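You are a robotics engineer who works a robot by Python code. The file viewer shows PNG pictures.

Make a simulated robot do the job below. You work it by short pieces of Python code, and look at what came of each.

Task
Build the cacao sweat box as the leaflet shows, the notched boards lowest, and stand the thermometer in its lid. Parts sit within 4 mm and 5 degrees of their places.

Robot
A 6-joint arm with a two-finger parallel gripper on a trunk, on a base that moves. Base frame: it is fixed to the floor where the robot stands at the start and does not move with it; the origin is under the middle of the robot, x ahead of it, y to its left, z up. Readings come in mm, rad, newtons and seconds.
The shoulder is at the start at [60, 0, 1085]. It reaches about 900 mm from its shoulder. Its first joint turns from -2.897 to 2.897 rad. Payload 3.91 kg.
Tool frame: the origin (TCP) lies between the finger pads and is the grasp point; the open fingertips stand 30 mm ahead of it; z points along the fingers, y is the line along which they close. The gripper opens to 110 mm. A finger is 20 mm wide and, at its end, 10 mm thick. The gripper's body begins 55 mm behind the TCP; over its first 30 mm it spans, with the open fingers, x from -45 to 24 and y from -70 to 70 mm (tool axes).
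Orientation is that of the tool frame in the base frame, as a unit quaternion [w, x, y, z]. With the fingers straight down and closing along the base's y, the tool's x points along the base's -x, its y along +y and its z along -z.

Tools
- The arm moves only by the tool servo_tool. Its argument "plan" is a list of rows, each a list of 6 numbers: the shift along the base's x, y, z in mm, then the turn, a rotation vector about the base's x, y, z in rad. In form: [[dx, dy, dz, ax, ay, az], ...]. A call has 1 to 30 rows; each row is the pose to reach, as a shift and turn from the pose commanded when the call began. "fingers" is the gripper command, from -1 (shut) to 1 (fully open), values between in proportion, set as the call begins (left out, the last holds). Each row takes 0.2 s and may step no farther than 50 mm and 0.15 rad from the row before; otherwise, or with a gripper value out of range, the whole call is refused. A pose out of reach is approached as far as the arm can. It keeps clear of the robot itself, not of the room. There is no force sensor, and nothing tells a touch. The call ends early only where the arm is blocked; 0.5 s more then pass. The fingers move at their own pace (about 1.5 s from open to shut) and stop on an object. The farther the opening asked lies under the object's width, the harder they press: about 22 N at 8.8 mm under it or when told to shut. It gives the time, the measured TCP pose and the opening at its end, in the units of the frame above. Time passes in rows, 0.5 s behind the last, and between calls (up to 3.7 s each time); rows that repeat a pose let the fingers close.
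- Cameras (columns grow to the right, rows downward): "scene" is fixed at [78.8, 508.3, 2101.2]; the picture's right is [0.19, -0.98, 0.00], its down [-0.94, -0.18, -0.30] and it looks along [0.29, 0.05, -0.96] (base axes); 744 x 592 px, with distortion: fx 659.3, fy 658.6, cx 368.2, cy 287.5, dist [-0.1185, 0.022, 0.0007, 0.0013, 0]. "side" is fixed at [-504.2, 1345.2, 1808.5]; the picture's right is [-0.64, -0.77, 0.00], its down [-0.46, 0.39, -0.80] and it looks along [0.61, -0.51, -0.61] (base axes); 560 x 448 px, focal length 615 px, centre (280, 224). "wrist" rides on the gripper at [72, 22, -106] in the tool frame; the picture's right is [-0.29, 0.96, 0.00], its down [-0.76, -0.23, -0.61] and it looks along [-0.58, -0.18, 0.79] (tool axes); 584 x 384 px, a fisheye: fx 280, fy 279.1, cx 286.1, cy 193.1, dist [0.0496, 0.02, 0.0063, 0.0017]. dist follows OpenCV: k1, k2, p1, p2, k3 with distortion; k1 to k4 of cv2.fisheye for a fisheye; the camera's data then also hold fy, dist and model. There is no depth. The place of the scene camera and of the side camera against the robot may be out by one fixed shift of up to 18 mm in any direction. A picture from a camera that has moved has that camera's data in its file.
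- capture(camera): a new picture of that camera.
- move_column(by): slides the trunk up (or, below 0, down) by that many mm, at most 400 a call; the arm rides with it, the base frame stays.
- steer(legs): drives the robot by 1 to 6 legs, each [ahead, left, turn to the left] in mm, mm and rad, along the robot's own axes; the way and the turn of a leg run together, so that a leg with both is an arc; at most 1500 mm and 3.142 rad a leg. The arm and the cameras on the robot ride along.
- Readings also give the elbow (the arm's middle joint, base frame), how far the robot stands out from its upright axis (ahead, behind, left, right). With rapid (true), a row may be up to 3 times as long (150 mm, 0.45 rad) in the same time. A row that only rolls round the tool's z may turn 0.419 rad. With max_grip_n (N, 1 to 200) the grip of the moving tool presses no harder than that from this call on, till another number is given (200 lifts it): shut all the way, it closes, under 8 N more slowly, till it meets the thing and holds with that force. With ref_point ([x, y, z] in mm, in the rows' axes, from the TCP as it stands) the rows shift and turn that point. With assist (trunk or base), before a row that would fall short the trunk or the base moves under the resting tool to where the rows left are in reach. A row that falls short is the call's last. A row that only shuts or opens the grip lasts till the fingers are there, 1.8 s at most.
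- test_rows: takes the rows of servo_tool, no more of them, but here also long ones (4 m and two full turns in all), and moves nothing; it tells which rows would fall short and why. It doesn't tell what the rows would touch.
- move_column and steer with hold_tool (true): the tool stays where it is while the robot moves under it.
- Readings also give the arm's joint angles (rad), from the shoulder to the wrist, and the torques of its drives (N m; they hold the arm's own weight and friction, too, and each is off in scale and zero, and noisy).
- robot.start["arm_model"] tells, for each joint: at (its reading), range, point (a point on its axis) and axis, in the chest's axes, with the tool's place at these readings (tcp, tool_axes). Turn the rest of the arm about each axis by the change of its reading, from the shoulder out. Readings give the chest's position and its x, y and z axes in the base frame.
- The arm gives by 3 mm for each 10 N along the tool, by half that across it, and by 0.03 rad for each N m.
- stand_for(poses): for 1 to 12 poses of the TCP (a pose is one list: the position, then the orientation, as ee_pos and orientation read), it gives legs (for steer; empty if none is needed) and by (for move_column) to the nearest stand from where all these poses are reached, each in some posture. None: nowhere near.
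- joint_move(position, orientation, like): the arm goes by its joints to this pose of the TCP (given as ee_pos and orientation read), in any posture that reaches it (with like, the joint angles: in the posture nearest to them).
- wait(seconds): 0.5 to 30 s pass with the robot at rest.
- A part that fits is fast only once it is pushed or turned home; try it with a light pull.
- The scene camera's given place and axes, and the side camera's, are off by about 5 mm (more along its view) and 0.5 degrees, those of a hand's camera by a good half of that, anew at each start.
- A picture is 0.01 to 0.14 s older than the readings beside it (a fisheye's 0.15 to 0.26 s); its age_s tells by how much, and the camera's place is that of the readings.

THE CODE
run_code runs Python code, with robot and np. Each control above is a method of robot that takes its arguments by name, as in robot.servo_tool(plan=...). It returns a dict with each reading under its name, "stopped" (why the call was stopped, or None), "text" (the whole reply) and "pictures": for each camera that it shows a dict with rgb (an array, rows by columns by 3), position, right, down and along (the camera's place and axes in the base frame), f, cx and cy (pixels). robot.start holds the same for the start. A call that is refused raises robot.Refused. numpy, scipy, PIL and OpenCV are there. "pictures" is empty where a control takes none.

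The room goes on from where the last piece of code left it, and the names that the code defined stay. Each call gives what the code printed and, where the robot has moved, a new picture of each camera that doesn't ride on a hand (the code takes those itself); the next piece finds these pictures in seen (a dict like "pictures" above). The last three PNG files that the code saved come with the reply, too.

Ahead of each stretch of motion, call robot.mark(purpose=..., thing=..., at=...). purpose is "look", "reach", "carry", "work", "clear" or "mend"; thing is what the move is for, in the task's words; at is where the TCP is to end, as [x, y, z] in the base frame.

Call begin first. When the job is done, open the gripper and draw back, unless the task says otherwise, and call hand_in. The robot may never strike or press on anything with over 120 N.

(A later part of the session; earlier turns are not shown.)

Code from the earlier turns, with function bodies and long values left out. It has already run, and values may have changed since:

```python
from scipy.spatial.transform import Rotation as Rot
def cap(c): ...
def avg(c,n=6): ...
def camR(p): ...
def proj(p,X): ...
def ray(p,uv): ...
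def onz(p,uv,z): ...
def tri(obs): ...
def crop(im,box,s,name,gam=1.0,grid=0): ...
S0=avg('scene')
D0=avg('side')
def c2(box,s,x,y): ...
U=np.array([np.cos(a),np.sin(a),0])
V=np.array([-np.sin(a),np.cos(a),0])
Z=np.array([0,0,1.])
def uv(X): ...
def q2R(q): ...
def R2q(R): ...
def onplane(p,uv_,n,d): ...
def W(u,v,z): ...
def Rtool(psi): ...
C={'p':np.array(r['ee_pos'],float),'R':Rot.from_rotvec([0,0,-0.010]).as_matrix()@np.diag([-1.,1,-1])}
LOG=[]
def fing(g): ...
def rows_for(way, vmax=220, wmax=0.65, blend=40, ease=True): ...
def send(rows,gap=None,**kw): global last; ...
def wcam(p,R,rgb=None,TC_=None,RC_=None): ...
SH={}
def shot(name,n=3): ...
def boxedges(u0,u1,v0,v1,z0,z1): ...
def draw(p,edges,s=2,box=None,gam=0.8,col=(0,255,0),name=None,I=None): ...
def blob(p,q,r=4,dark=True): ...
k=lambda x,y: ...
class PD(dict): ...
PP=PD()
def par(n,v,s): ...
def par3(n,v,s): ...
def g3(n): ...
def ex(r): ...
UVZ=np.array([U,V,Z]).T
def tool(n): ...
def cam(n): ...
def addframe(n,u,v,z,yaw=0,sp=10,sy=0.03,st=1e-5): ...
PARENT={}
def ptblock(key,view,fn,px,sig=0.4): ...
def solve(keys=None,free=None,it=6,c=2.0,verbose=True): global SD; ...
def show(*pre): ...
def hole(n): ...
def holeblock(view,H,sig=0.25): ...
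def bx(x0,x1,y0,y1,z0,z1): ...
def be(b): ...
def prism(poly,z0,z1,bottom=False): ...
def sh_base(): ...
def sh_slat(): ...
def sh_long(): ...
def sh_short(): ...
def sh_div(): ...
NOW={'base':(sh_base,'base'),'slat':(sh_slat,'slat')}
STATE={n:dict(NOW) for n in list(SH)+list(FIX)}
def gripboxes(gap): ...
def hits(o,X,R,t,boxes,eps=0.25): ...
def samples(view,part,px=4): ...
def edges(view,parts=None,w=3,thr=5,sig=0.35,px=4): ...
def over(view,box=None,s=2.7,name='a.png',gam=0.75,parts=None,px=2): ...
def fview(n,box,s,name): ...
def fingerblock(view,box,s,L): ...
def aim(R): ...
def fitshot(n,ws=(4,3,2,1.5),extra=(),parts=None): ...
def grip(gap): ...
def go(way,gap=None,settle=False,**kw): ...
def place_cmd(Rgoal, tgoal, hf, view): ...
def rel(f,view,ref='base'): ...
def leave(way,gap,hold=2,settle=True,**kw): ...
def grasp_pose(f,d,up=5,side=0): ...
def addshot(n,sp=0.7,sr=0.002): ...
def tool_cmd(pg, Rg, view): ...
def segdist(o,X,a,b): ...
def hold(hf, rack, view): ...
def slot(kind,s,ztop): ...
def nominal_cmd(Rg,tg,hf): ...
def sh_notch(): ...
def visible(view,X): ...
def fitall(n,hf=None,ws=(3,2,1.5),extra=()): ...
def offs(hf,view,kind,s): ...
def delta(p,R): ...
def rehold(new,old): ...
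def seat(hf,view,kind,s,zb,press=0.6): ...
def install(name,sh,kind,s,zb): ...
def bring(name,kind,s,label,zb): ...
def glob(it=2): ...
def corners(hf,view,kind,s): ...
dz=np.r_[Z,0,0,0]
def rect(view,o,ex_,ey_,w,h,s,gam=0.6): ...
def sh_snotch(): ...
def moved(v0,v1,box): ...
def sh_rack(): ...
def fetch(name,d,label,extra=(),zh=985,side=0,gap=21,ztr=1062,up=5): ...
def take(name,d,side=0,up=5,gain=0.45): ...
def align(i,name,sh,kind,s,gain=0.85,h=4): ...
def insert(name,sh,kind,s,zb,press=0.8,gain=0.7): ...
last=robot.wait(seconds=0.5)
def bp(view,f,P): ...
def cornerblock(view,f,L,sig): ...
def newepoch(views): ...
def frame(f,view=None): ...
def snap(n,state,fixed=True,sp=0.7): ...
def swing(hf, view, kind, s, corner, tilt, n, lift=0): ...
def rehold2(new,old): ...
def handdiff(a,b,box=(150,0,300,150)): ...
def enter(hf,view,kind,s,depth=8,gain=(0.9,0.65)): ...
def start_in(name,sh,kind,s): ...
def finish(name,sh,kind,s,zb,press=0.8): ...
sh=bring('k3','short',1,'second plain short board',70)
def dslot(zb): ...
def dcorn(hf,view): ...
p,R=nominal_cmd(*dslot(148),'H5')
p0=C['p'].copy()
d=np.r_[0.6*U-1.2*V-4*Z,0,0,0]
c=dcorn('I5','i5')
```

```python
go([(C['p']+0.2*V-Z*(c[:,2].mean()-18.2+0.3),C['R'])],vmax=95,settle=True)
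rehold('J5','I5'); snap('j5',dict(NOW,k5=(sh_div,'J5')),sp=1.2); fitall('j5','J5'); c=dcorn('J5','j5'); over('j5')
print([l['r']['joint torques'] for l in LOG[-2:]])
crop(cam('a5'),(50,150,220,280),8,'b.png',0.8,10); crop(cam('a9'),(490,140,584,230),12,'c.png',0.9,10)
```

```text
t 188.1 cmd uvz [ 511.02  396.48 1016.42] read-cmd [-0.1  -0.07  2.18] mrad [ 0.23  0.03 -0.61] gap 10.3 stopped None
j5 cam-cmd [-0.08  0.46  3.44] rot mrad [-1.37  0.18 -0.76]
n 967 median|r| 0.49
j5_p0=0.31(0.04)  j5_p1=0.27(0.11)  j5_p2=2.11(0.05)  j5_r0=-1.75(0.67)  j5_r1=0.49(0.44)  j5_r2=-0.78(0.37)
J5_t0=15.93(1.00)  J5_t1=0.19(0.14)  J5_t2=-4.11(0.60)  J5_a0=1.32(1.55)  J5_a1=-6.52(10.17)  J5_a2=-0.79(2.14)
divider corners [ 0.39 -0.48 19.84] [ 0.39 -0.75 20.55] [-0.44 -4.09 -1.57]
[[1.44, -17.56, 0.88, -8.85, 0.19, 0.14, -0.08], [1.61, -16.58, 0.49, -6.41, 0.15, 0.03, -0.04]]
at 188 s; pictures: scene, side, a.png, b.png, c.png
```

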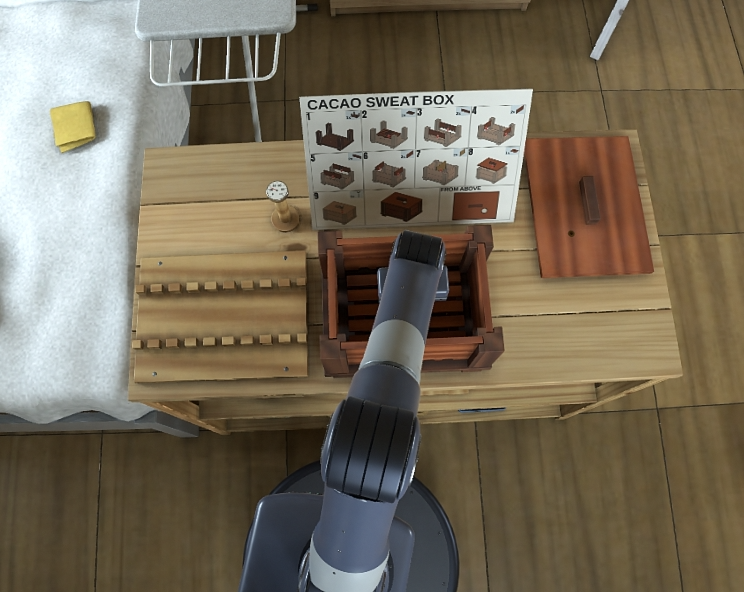

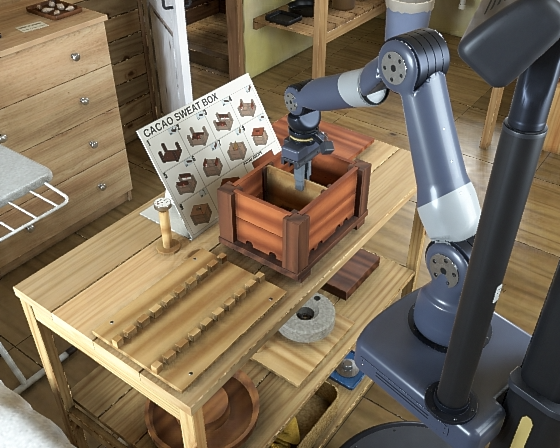

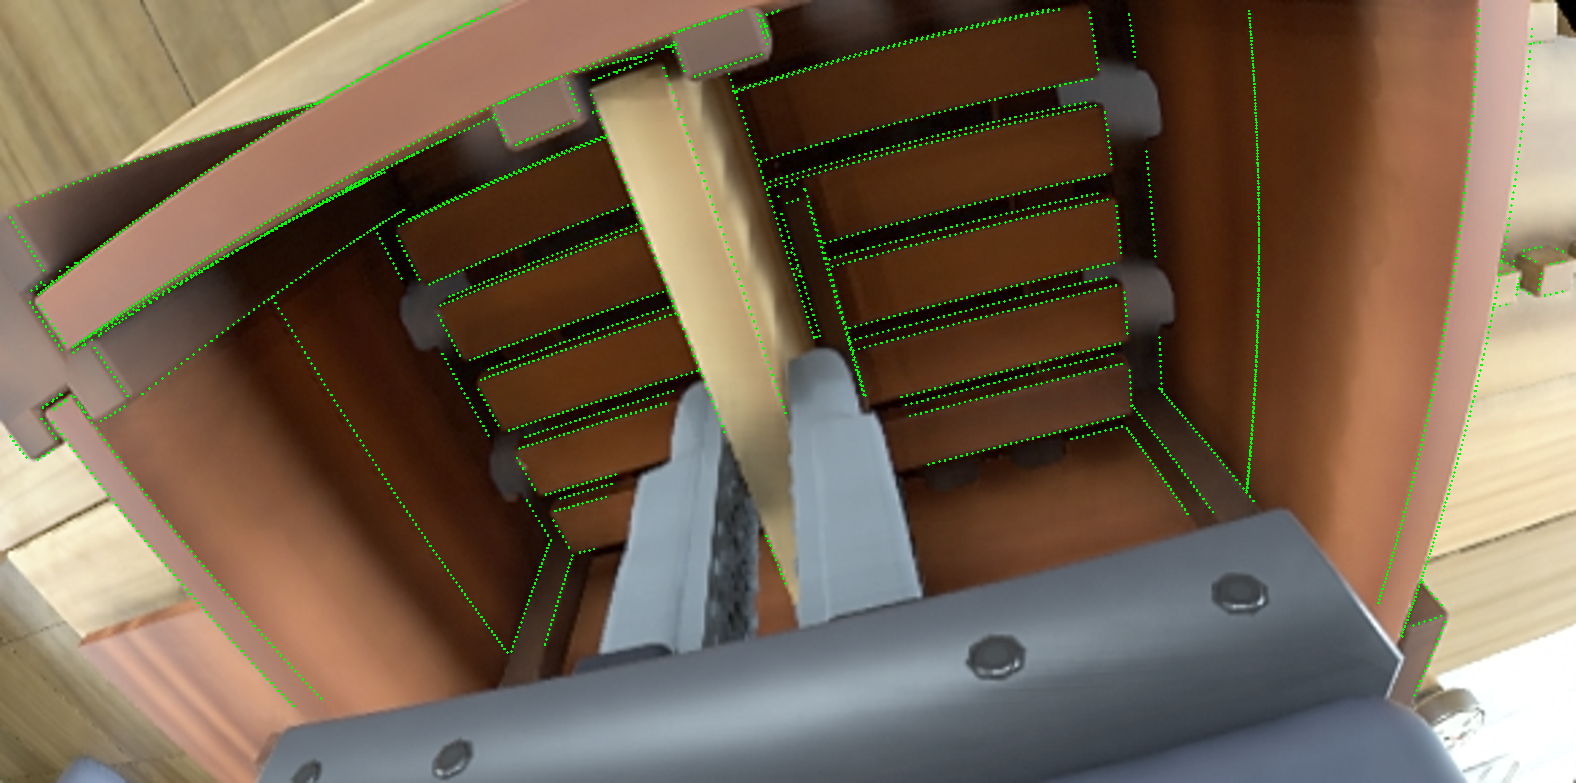

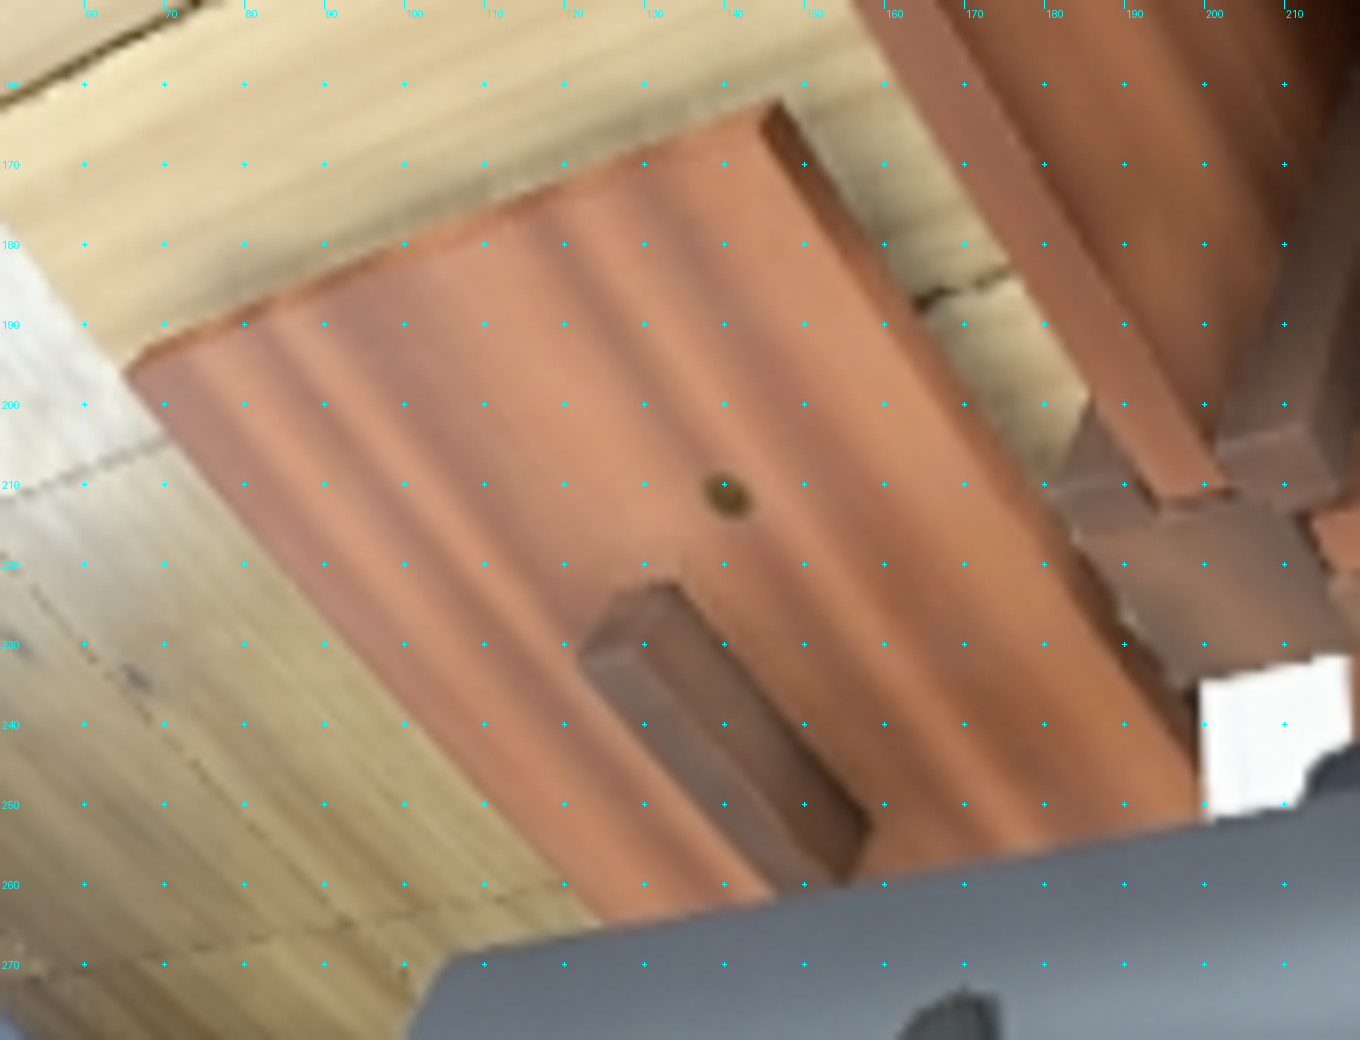

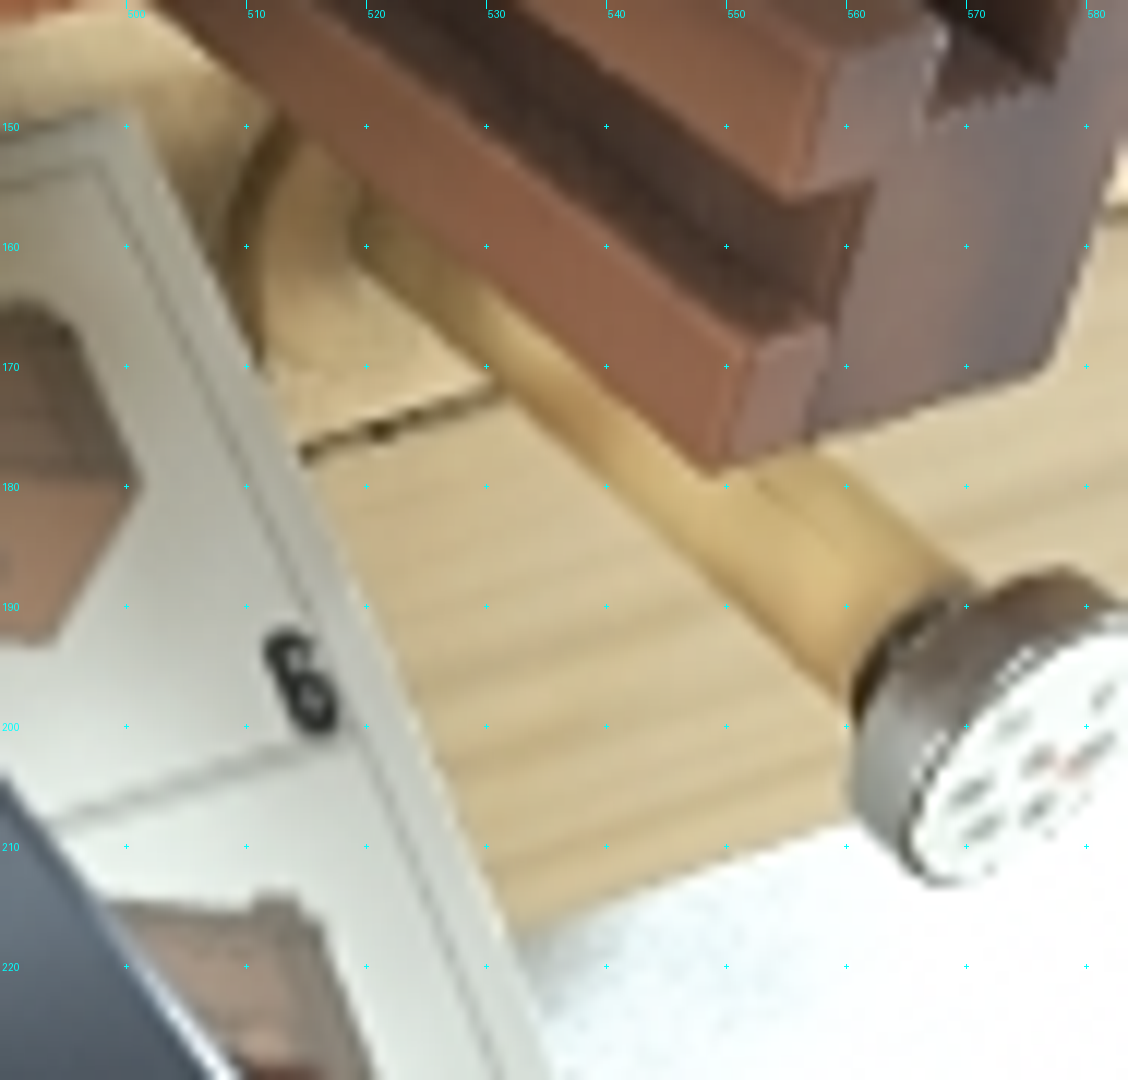

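```python
for n,v,s in [('Qa',159,4),('Qb',119,4),('Qt',12,3),('Qhl',45,5),('Qhw',11,3),('Qhh',28,6),('Qx',-66,8),('Qy',45,8)]: par(n,v,s)
def sh_lid():
    Bx=[bx(-PP['Qa'],PP['Qa'],-PP['Qb'],PP['Qb'],-PP['Qt'],0),bx(-PP['Qhl'],PP['Qhl'],-PP['Qhw'],PP['Qhw'],0,PP['Qhh'])]
    return np.concatenate([be(b) for b in Bx]),Bx
addframe('lid',745,1,866,sp=15)
c5=lambda x,y:c2((480,120),5,x,y); c8=lambda x,y:c2((50,150),8,x,y)
def lidpts(view,L,sig=0.7):
    def fn():
        o=[]
        for (kind,a,b,c),q in L:
            o.append([a*PP['Qa'],b*PP['Qb'],-c*PP['Qt']] if kind=='p' else [a*PP['Qhl'],b*PP['Qhw'],c*PP['Qhh']] if kind=='h' else [PP['Qx'],PP['Qy'],0])
        return bp(view,'lid',o)
    ptblock(('lp',view),view,fn,[q for _,q in L],sig)
hole_=('o',0,0,0)
lidpts('S0',[(('p',-1,1,0),c5(308,781)),(('p',-1,-1,0),c5(869,757)),(('p',1,-1,0),c5(741,82)),(('h',1,1,1),c5(514,282)),(('h',1,-1,1),c5(565,281)),(('h',-1,-1,1),c5(598,498)),(('h',-1,1,1),c5(547,502)),(hole_,blob(S0,c5(456,567),4))])
lidpts('D0',[(('p',-1,1,0),(334.3,169.3)),(('p',-1,-1,0),(373.5,138.5)),(hole_,blob(D0,(321.7,150.1),3))])
lidpts('a5',[(('p',-1,1,0),c8(759,120)),(('p',-1,1,1),c8(780,99)),(('p',-1,-1,0),c8(126,373)),(('h',-1,-1,1),c8(579,657)),(('h',-1,1,1),c8(630,646)),(('h',-1,1,0),c8(677,582)),(('h',1,1,0),c8(872,825)),(hole_,blob(cam('a5'),c8(727,496),4))])
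lidpts('a9',[(('p',-1,1,1),k(556,412)),(('p',-1,-1,0),k(251,524)),(hole_,blob(cam('a9'),k(512,576),5))])
fr=lambda q:q.startswith(('Q','lid_'))
solve(keys=lambda k:k[0]=='lp',free=fr,it=6); show('Q','lid')
NOW['lid']=(sh_lid,'lid'); lv=('S0','a5','a9','a2','a0','m9','i9','s4','g5D','g3D')
for v_ in lv: STATE[v_]['lid']=NOW['lid']
for w in(2,1.5):
    for v_ in lv: edges(v_,w=w,parts=['lid'],px=3)
    solve(keys=lambda k:k[0]=='lp' or k[-1]=='lid',free=fr,it=3)
show('Q','lid'); over('S0',(500,120,680,300),6,'a.png',parts=['lid']); over('a9',(80,130,280,280),6,'b.png',parts=['lid'])
print('table',uv(tri([(cam('s1'),k(316,478)),(cam('b1'),k(74,513)),(cam('a9'),k(176,429)),(cam('a5'),k(117,452))])[0]))
print('leaflet',[uv(tri([(cam('S0'),a),(cam('D0'),b)])[0]) for a,b in [((299,96.5),(136,131)),((532.3,88.5),(247.5,73)),((311.5,229),(191,239))]])
print('dial',tri([(cam('S0'),(276.9,189.8)),(cam('D0'),c2((80,60),4,329,572)),(cam('a9'),(575.5,203))]))
print(uv(tri([(cam('S0'),(276.9,189.8)),(cam('D0'),c2((80,60),4,329,572)),(cam('a9'),(575.5,203))])[0]))
crop(D0,(145,185,190,262),14,'c.png',0.9,10)
```

```text
n 44 median|r| 0.34
Qa=157.18(0.74)  Qb=116.26(0.70)  Qt=11.78(1.57)  Qhl=49.11(0.60)  Qhw=10.38(0.61)  Qhh=26.08(1.26)  Qx=-67.86(1.08)  Qy=43.63(1.03)
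lid_t0=744.88(0.82)  lid_t1=-1.16(0.89)  lid_t2=866.92(1.19)  lid_a2=-7.04(3.64)
n 915 median|r| 0.34
n 964 median|r| 0.34
Qa=157.03(0.21)  Qb=116.81(0.14)  Qt=13.21(0.32)  Qhl=49.35(0.34)  Qhw=11.01(0.22)  Qhh=26.31(0.39)  Qx=-67.97(0.85)  Qy=44.43(0.89)
lid_t0=745.17(0.27)  lid_t1=-1.77(0.27)  lid_t2=866.88(0.34)  lid_a2=-3.76(1.06)
table [ 515.58 -156.26  834.99]
leaflet [array([ 870.21,  574.75, 1103.8 ]), array([ 867.92,  153.94, 1104.33]), array([720.01, 576.62, 846.59])]
dial (array([584.21, 785.34, 979.51]), [array([-0.2,  0.1]), array([-0.1, -0.4]), array([-0.4, -0.5])])
[748.11 631.18 979.51]
at 188 s; pictures: a.png, b.png, c.png
```

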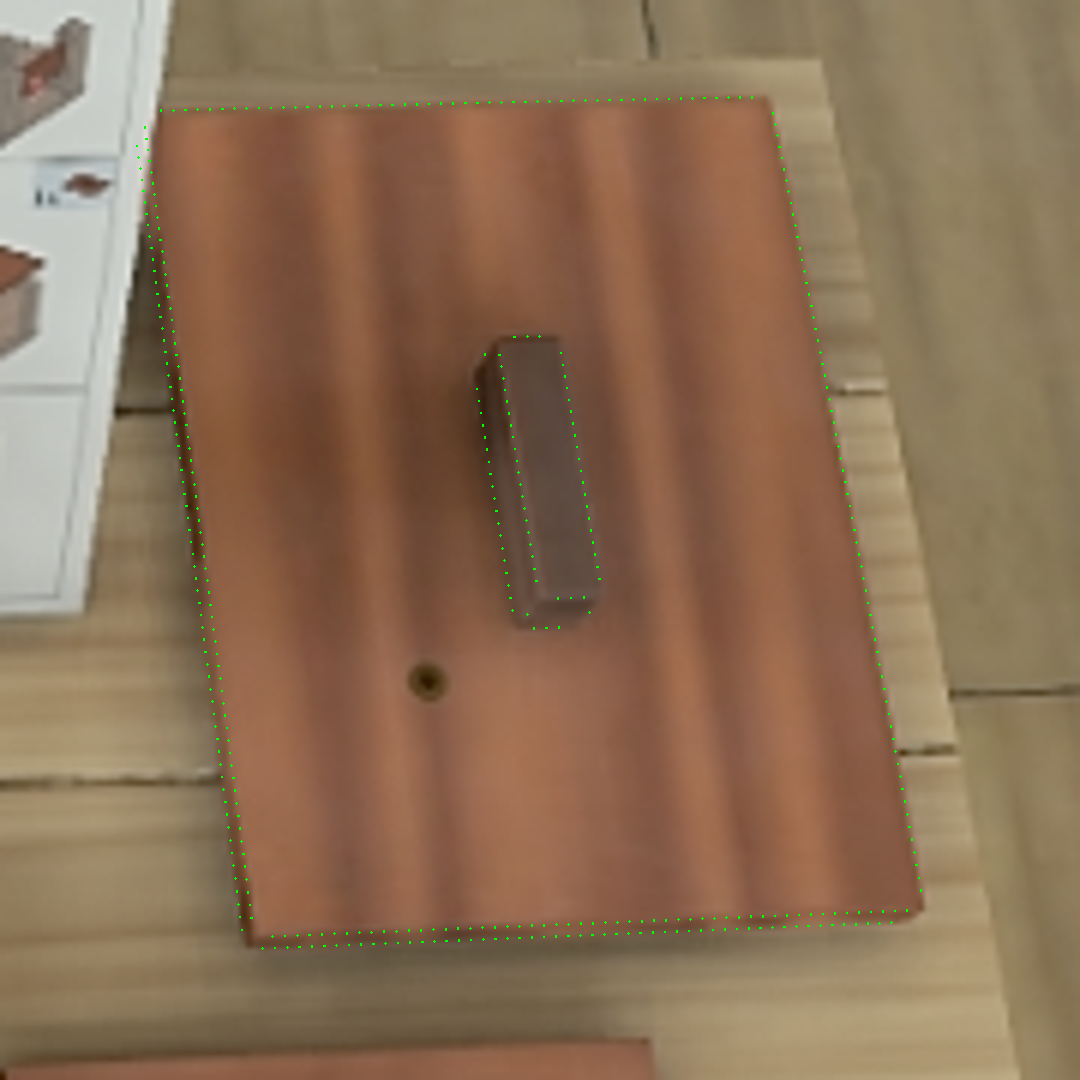

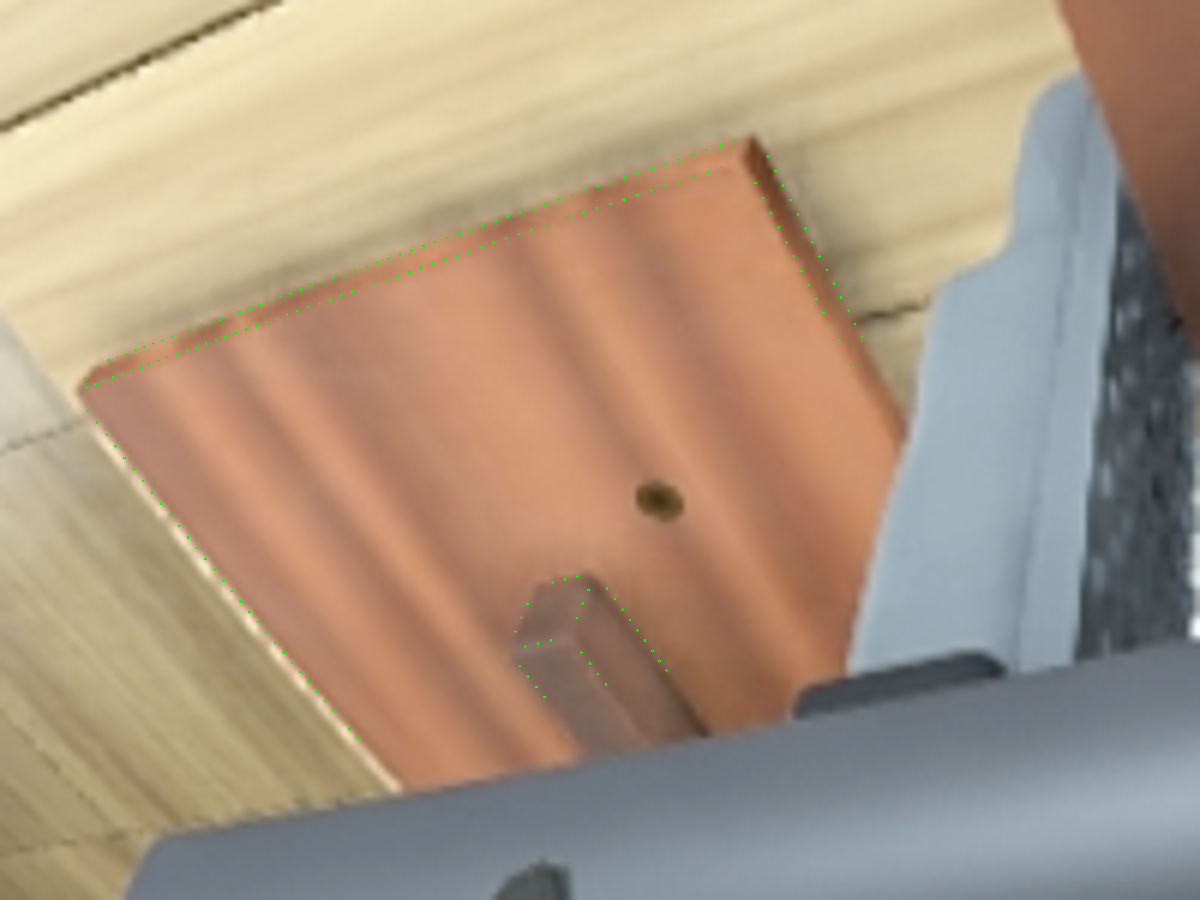

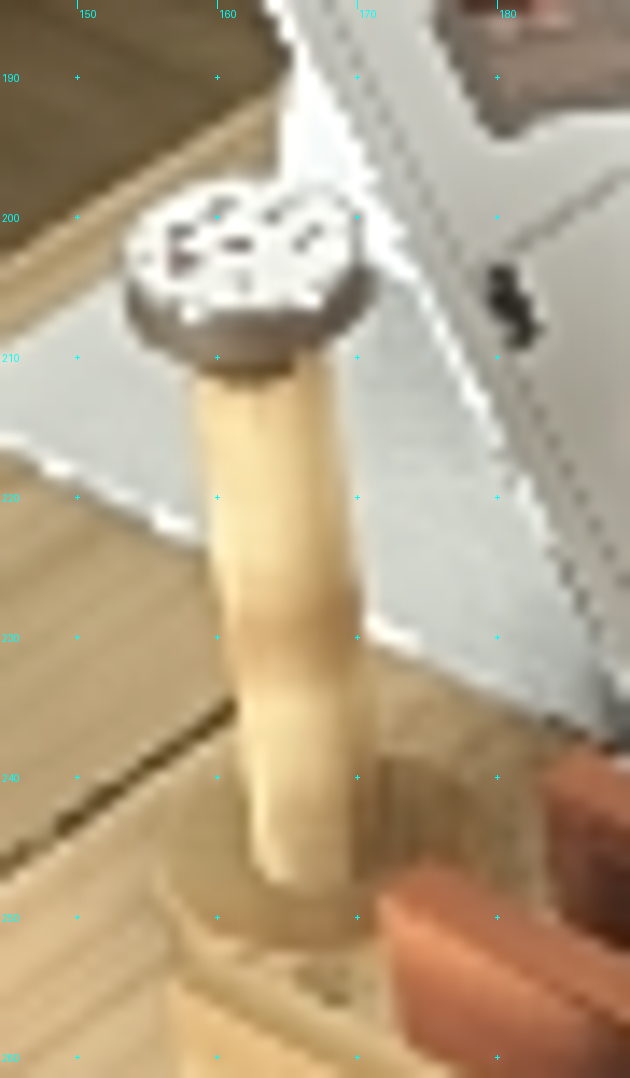

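```python
PARENT['Bk5']='base'; addframe('Bk5',0.3,-0.2,136,sp=[1.5,1.5,1.5],sy=0.01,st=0.01); NOW['k5']=(sh_div,'Bk5')
robot.mark(purpose='clear',thing='divider',at=(C['p']+Z*62).tolist())
leave([(C['p']+Z*62,C['R'])],gap=44)
snap('e5',NOW,sp=1.2); fitall('e5',None,extra=('Bk5','Bk3','Bk0','Bk1')); over('e5')
Rl,tl=frame('lid'); g=tl+Z*33.5
x,y,hd=last['robot x, y, heading']; print(uv([x,y,0]))
d=W(36,130,0)-np.array([x,y,0]); leg=ex([0,0,-hd])@d; print(leg)
```

```text
t 191.1 cmd uvz [ 511.02  396.48 1078.42] read-cmd [-1.07  1.49  0.78] mrad [ 0.23  0.03 -0.61] gap 44.7 stopped None
e5 cam-cmd [-2.27  1.59  2.34] rot mrad [-0.31  1.41 -0.9 ]
n 1115 median|r| 0.42
e5_p0=-0.65(0.16)  e5_p1=0.65(0.18)  e5_p2=1.30(0.13)  e5_r0=-0.51(0.71)  e5_r1=2.13(0.89)  e5_r2=-0.90(0.41)
Bk5_t0=0.57(1.38)  Bk5_t1=-0.56(0.18)  Bk5_t2=138.47(0.52)  Bk5_a0=0.27(1.88)  Bk5_a1=0.89(6.76)  Bk5_a2=-0.19(1.48)
Bk3_t0=-0.00(1.20)  Bk3_t1=134.65(0.18)  Bk3_t2=140.28(0.29)  Bk3_a0=-15.56(7.19)  Bk3_a1=0.73(5.31)  Bk3_a2=-1.66(3.52)
Bk0_t0=0.01(1.20)  Bk0_t1=-133.79(0.26)  Bk0_t2=140.53(0.37)  Bk0_a0=19.07(5.56)  Bk0_a1=0.36(5.87)  Bk0_a2=-2.28(4.55)
Bk1_t0=-94.28(0.16)  Bk1_t1=0.08(0.40)  Bk1_t2=139.79(0.48)  Bk1_a0=1.44(5.90)  Bk1_a1=-0.85(9.95)  Bk1_a2=-1.46(2.24)
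[  1.77 545.3    0.  ]
[ 132.91 -394.95    0.  ]
at 191 s; pictures: scene, side, a.png
```

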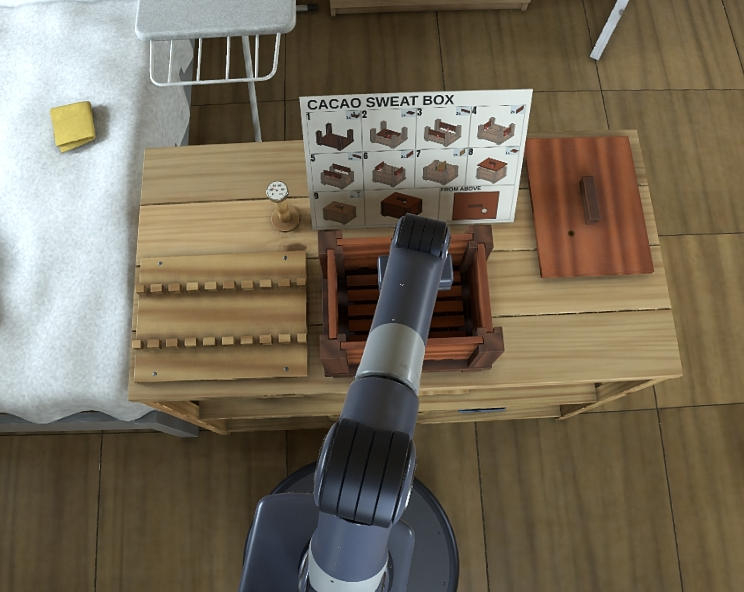

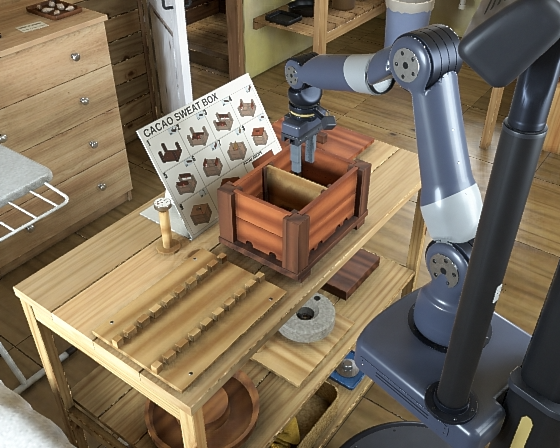

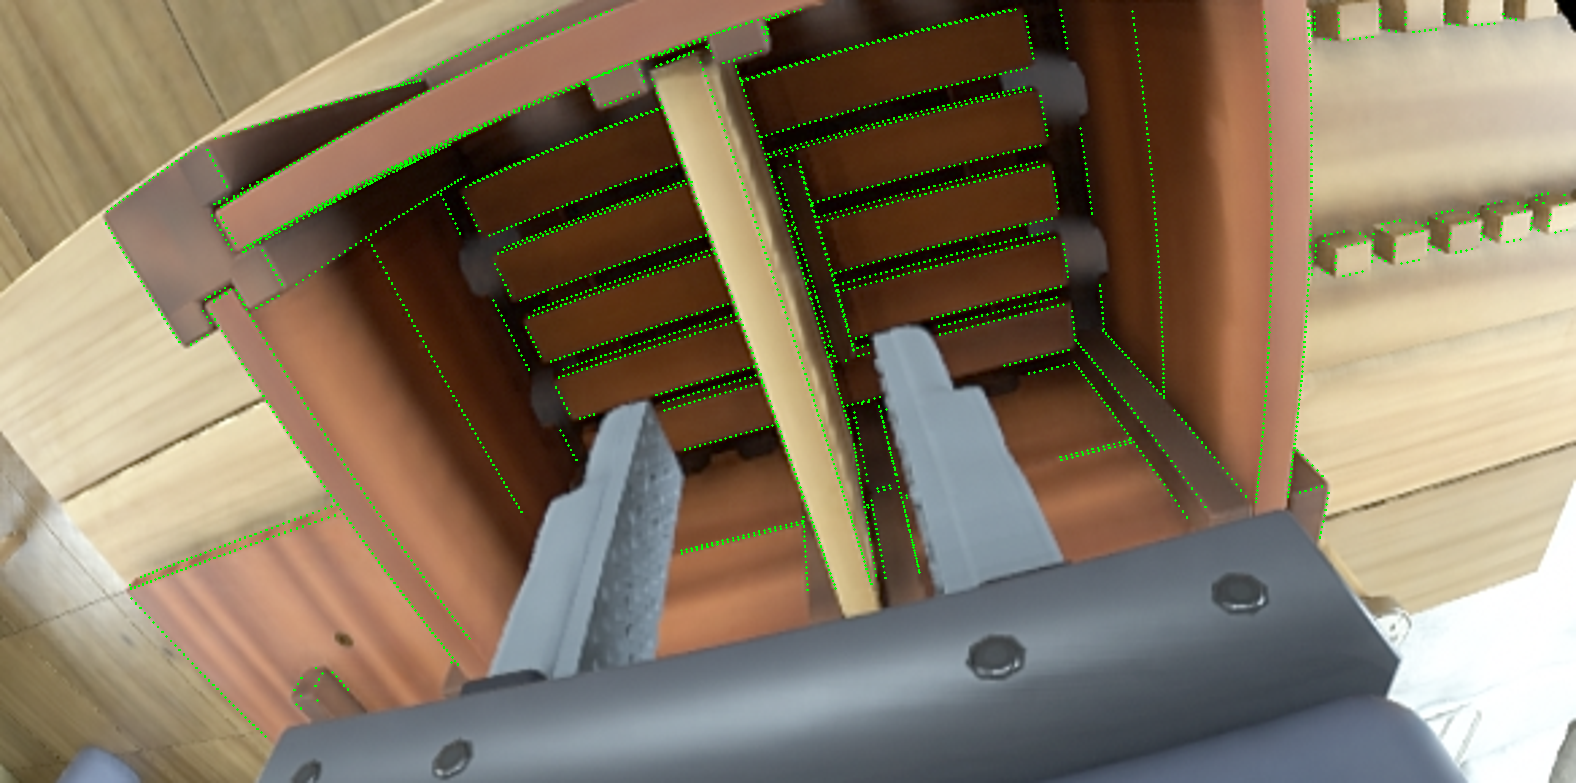

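```python
robot.mark(purpose='reach',thing='lid',at=g.tolist())
def drive(u,v):
    global last
    x,y,hd=last['robot x, y, heading']; d=W(u,v,0)-np.array([x,y,0]); leg=ex([0,0,-hd])@d
    r=robot.steer(legs=[[float(leg[0]),float(leg[1]),0.0]]); print(r['stopped'],r['robot x, y, heading'],r['clock'])
    r=robot.wait(seconds=0.5); last=r
    x1,y1,h1=r['robot x, y, heading']; Rz=ex([0,0,h1-hd])
    C['p']=np.array([x1,y1,0])+Rz@(C['p']-[x,y,0]); C['R']=Rz@C['R']
    print('now',uv([x1,y1,0]),'cmd',uv(C['p']),'read-cmd',uv(np.array(r['ee_pos'])-C['p']),uv(Rot.from_matrix(q2R(r['orientation'])@C['R'].T).as_rotvec())*1000)
drive(36,130)
snap('q1',NOW,sp=2.5); fitall('q1',None,ws=(4,3,2,1.5),extra=('Bk5',)); over('q1'); over('q1D',(205,130,385,295),7,'b.png',px=2)
```

```text
None [8.2, 134.8, -0.001] 193.7
now [ 38.77 129.37   0.  ] cmd [ 549.62  -13.85 1078.42] read-cmd [-2.66  1.63  2.48] [ 2.22 -0.19 -9.4 ]
q1 cam-cmd [-3.84  2.05  1.64] rot mrad [-0.71  1.16 -6.95]
n 311 median|r| 0.41
q1_p0=-2.72(0.37)  q1_p1=1.05(0.55)  q1_p2=-0.09(0.42)  q1_r0=0.06(1.62)  q1_r1=0.22(1.62)  q1_r2=-7.83(1.08)
Bk5_t0=0.34(1.48)  Bk5_t1=-0.59(0.25)  Bk5_t2=138.02(0.53)  Bk5_a0=3.00(6.43)  Bk5_a1=2.85(7.38)  Bk5_a2=-4.60(4.68)
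at 194 s; pictures: scene, side, a.png, b.png
```

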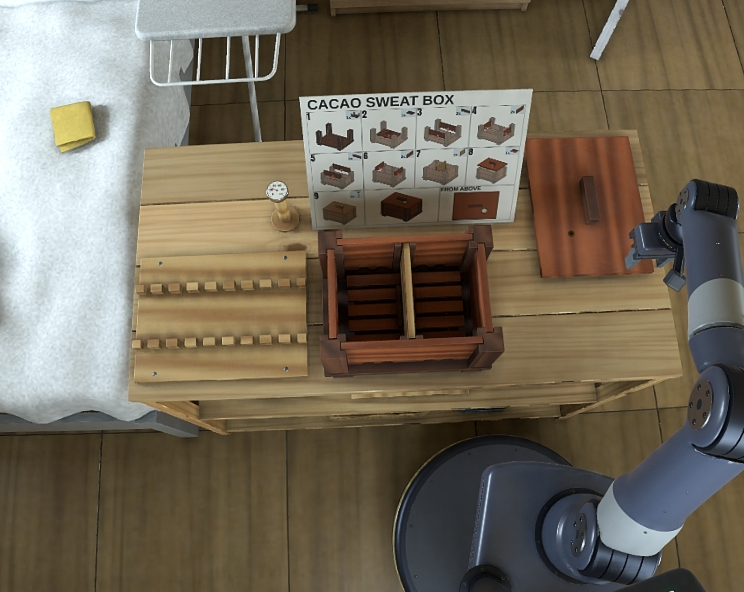

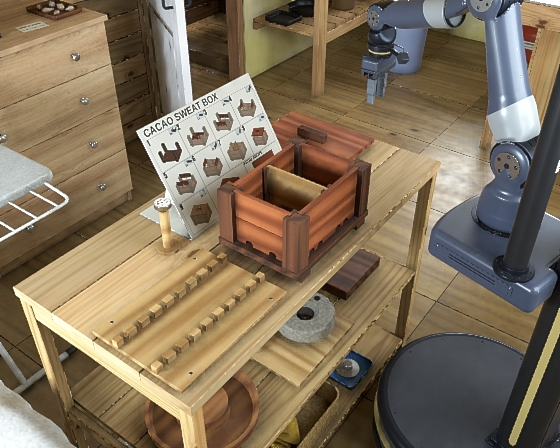

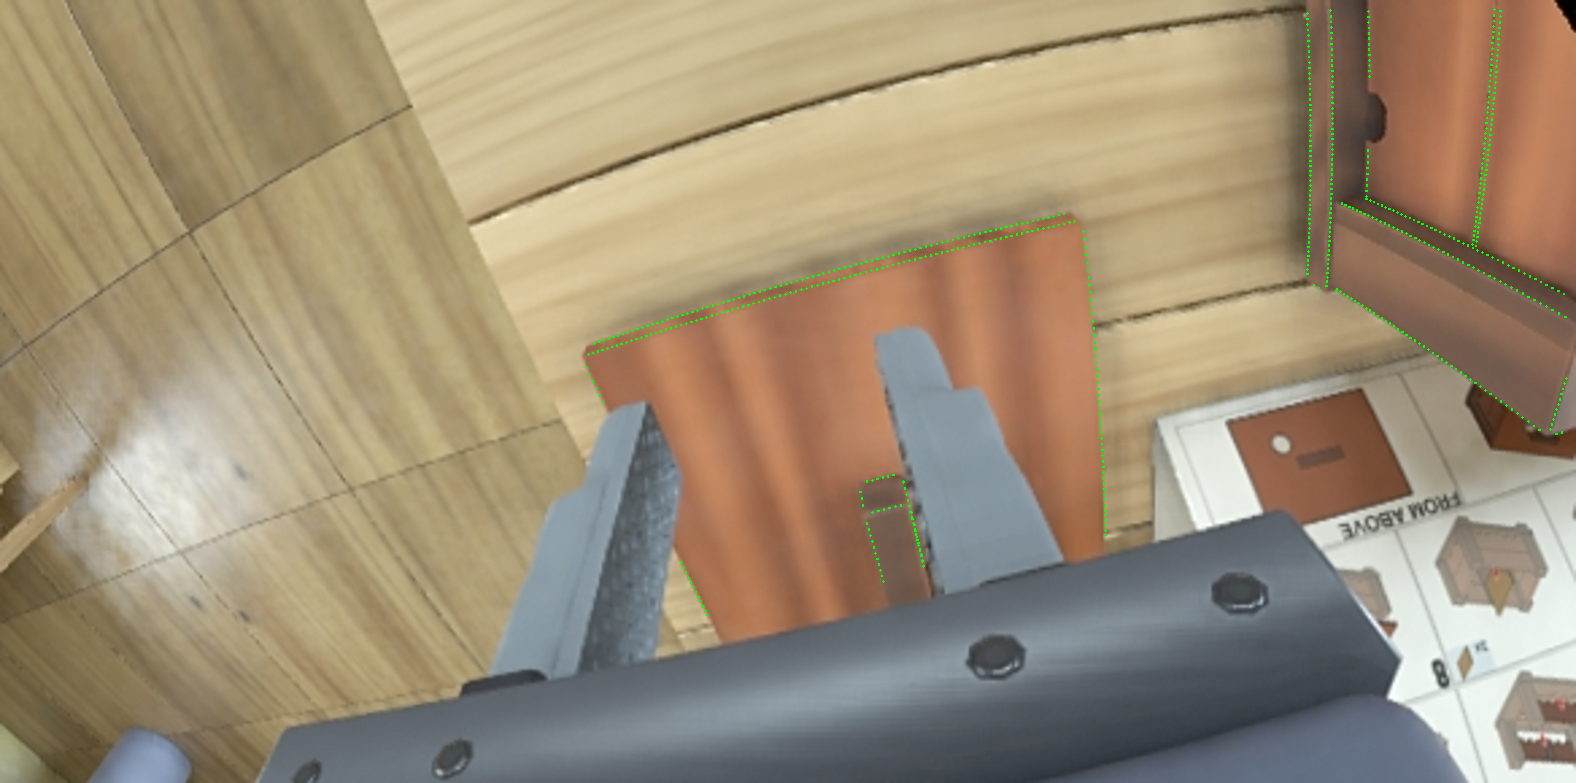

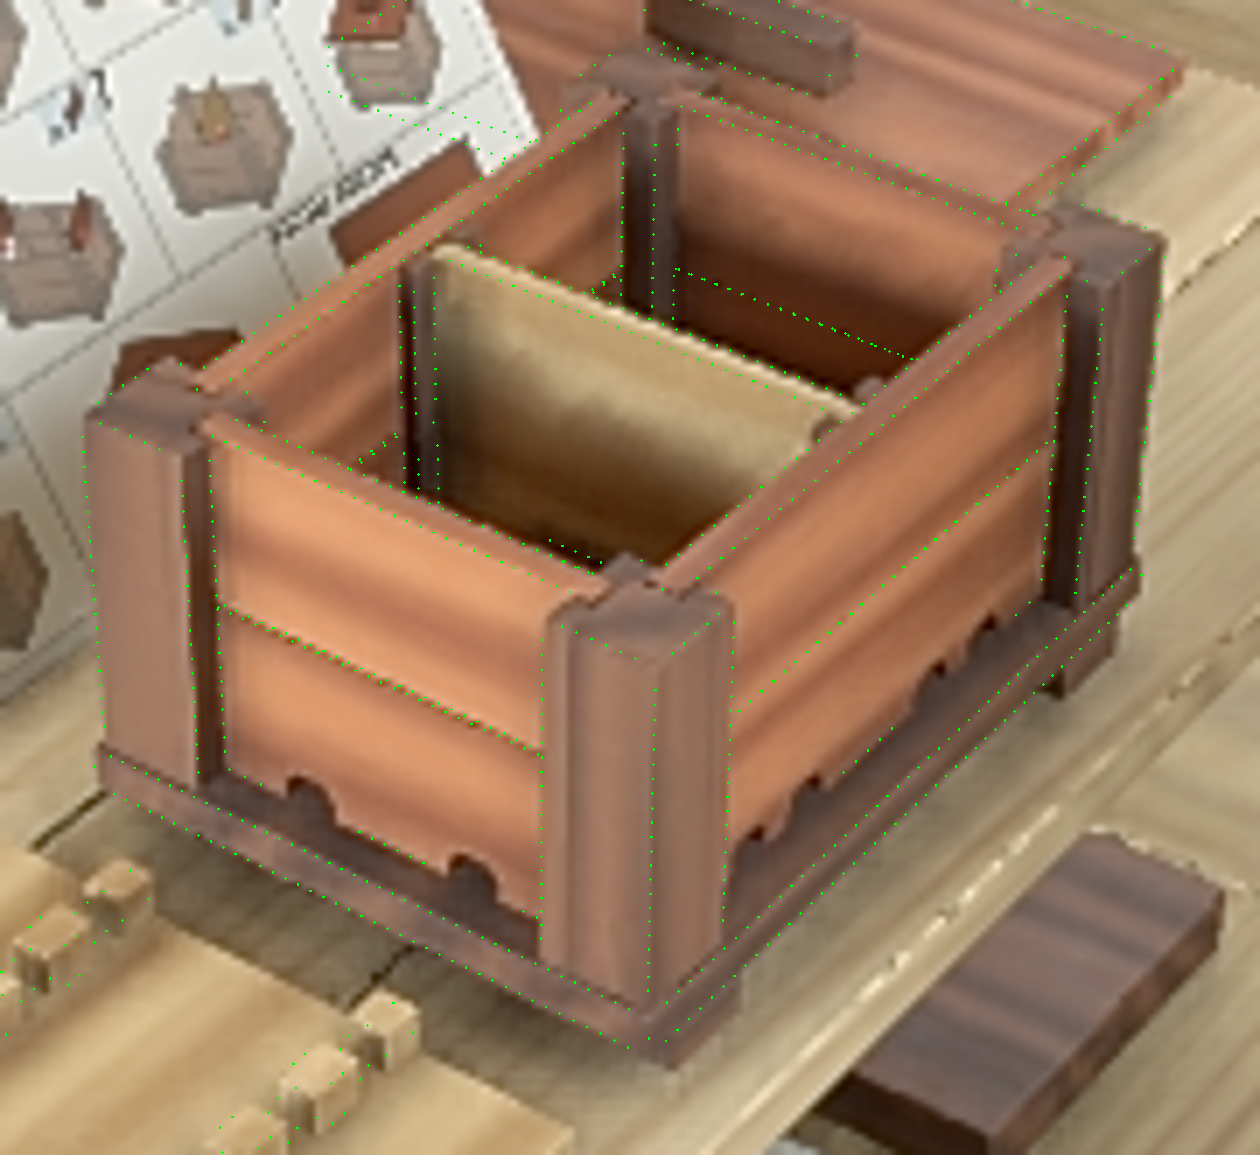

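```python
import inspect
print(C, uv(C['p']))
print(g3('q1_p'), g3('q1_r'))
```

```text
{'p': array([ 538.26,  112.02, 1078.42]), 'R': array([[-0.97, -0.24, -0.  ],
       [-0.24,  0.97, -0.  ],
       [ 0.  ,  0.  , -1.  ]])} [ 549.62  -13.85 1078.42]
[-2.72  1.05 -0.09] [ 0.    0.   -0.01]
at 194 s; pictures: none, as the robot has not moved
```

```python
C['p']=C['p']+UVZ@g3('q1_p'); C['R']=ex(UVZ@g3('q1_r'))@C['R']
print(uv(C['p']), Rot.from_matrix(C['R']@Rtool(0).T).as_rotvec()*1000)
over('q1',(0,0,584,384),2,'a.png')
crop(SH['q1S']['raw'],(0,0,744,592),1.6,'b.png',0.8)
crop(SH['q1D']['raw'],(0,0,560,448),2,'c.png',0.8)
print(g, uv(g) if np.ndim(g)==1 else None)
print(last.keys())
print([ (k,v) for k,v in last.items() if k not in('pictures','text')])
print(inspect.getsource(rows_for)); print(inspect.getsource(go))
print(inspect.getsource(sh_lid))
```

```text
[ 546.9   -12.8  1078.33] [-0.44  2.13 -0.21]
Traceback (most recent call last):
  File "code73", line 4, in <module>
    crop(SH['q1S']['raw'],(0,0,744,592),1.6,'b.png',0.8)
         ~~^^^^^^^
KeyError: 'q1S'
at 194 s; pictures: a.png
```

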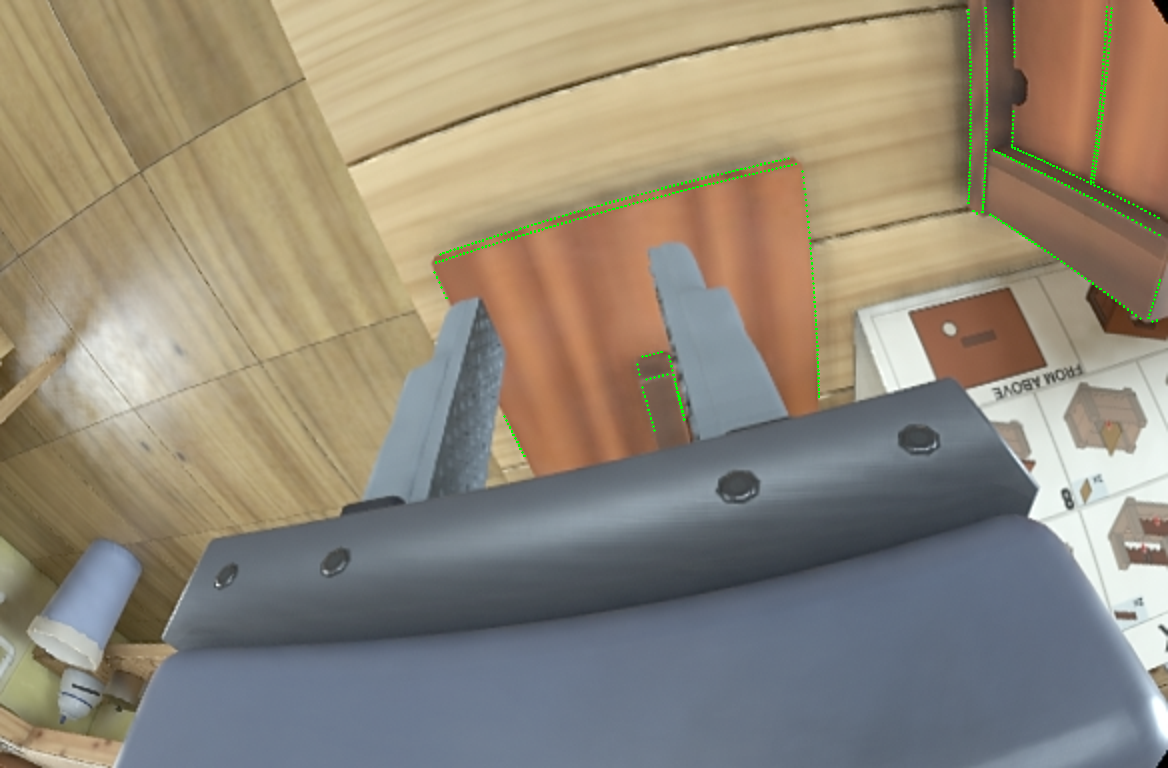

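```python
sc=robot.capture(camera='scene')['pictures']['scene']; sd=robot.capture(camera='side')['pictures']['side']
crop(sc,(0,0,744,592),1.6,'b.png',0.8)
crop(sd,(0,0,560,448),2,'c.png',0.8)
print(g, uv(g) if np.ndim(g)==1 else None)
print([ (k,v) for k,v in last.items() if k not in('pictures','text')])
print(NOW.keys())
```

```text
[725.88 168.44 900.38] [745.17  -1.77 900.38]
[('stopped', None), ('clock', 194.2), ('ee_pos', [535.3, 113.0, 1080.9]), ('orientation', [-0.001, -0.114, 0.993, 0.001]), ('finger_gap', 44.7), ('joint angles', [0.045, 0.531, 0.0, 1.342, 0.0, 1.271, -0.279]), ('joint torques', [1.38, -17.61, 0.68, -8.17, 0.22, 0.13, -0.12]), ('elbow', [221.7, 123.6, 1415.7]), ('trunk travel left (down, up)', [-525.0, 65.0]), ('robot x, y, heading', [8.2, 134.8, -0.001]), ('stands out', [578.0, 296.0, 296.0, 296.0]), ('chest position', [6.4, 137.0, 1084.3]), ('chest axes', [[1.0, -0.0033, -0.0008], [0.0033, 1.0, -0.0004], [0.0008, 0.0004, 1.0]])]
dict_keys(['base', 'slat', 'k8', 'k4', 'k6', 'rack', 'k2', 'k7', 'k1', 'k0', 'k3', 'lid', 'k5'])
at 194 s; pictures: b.png, c.png
```

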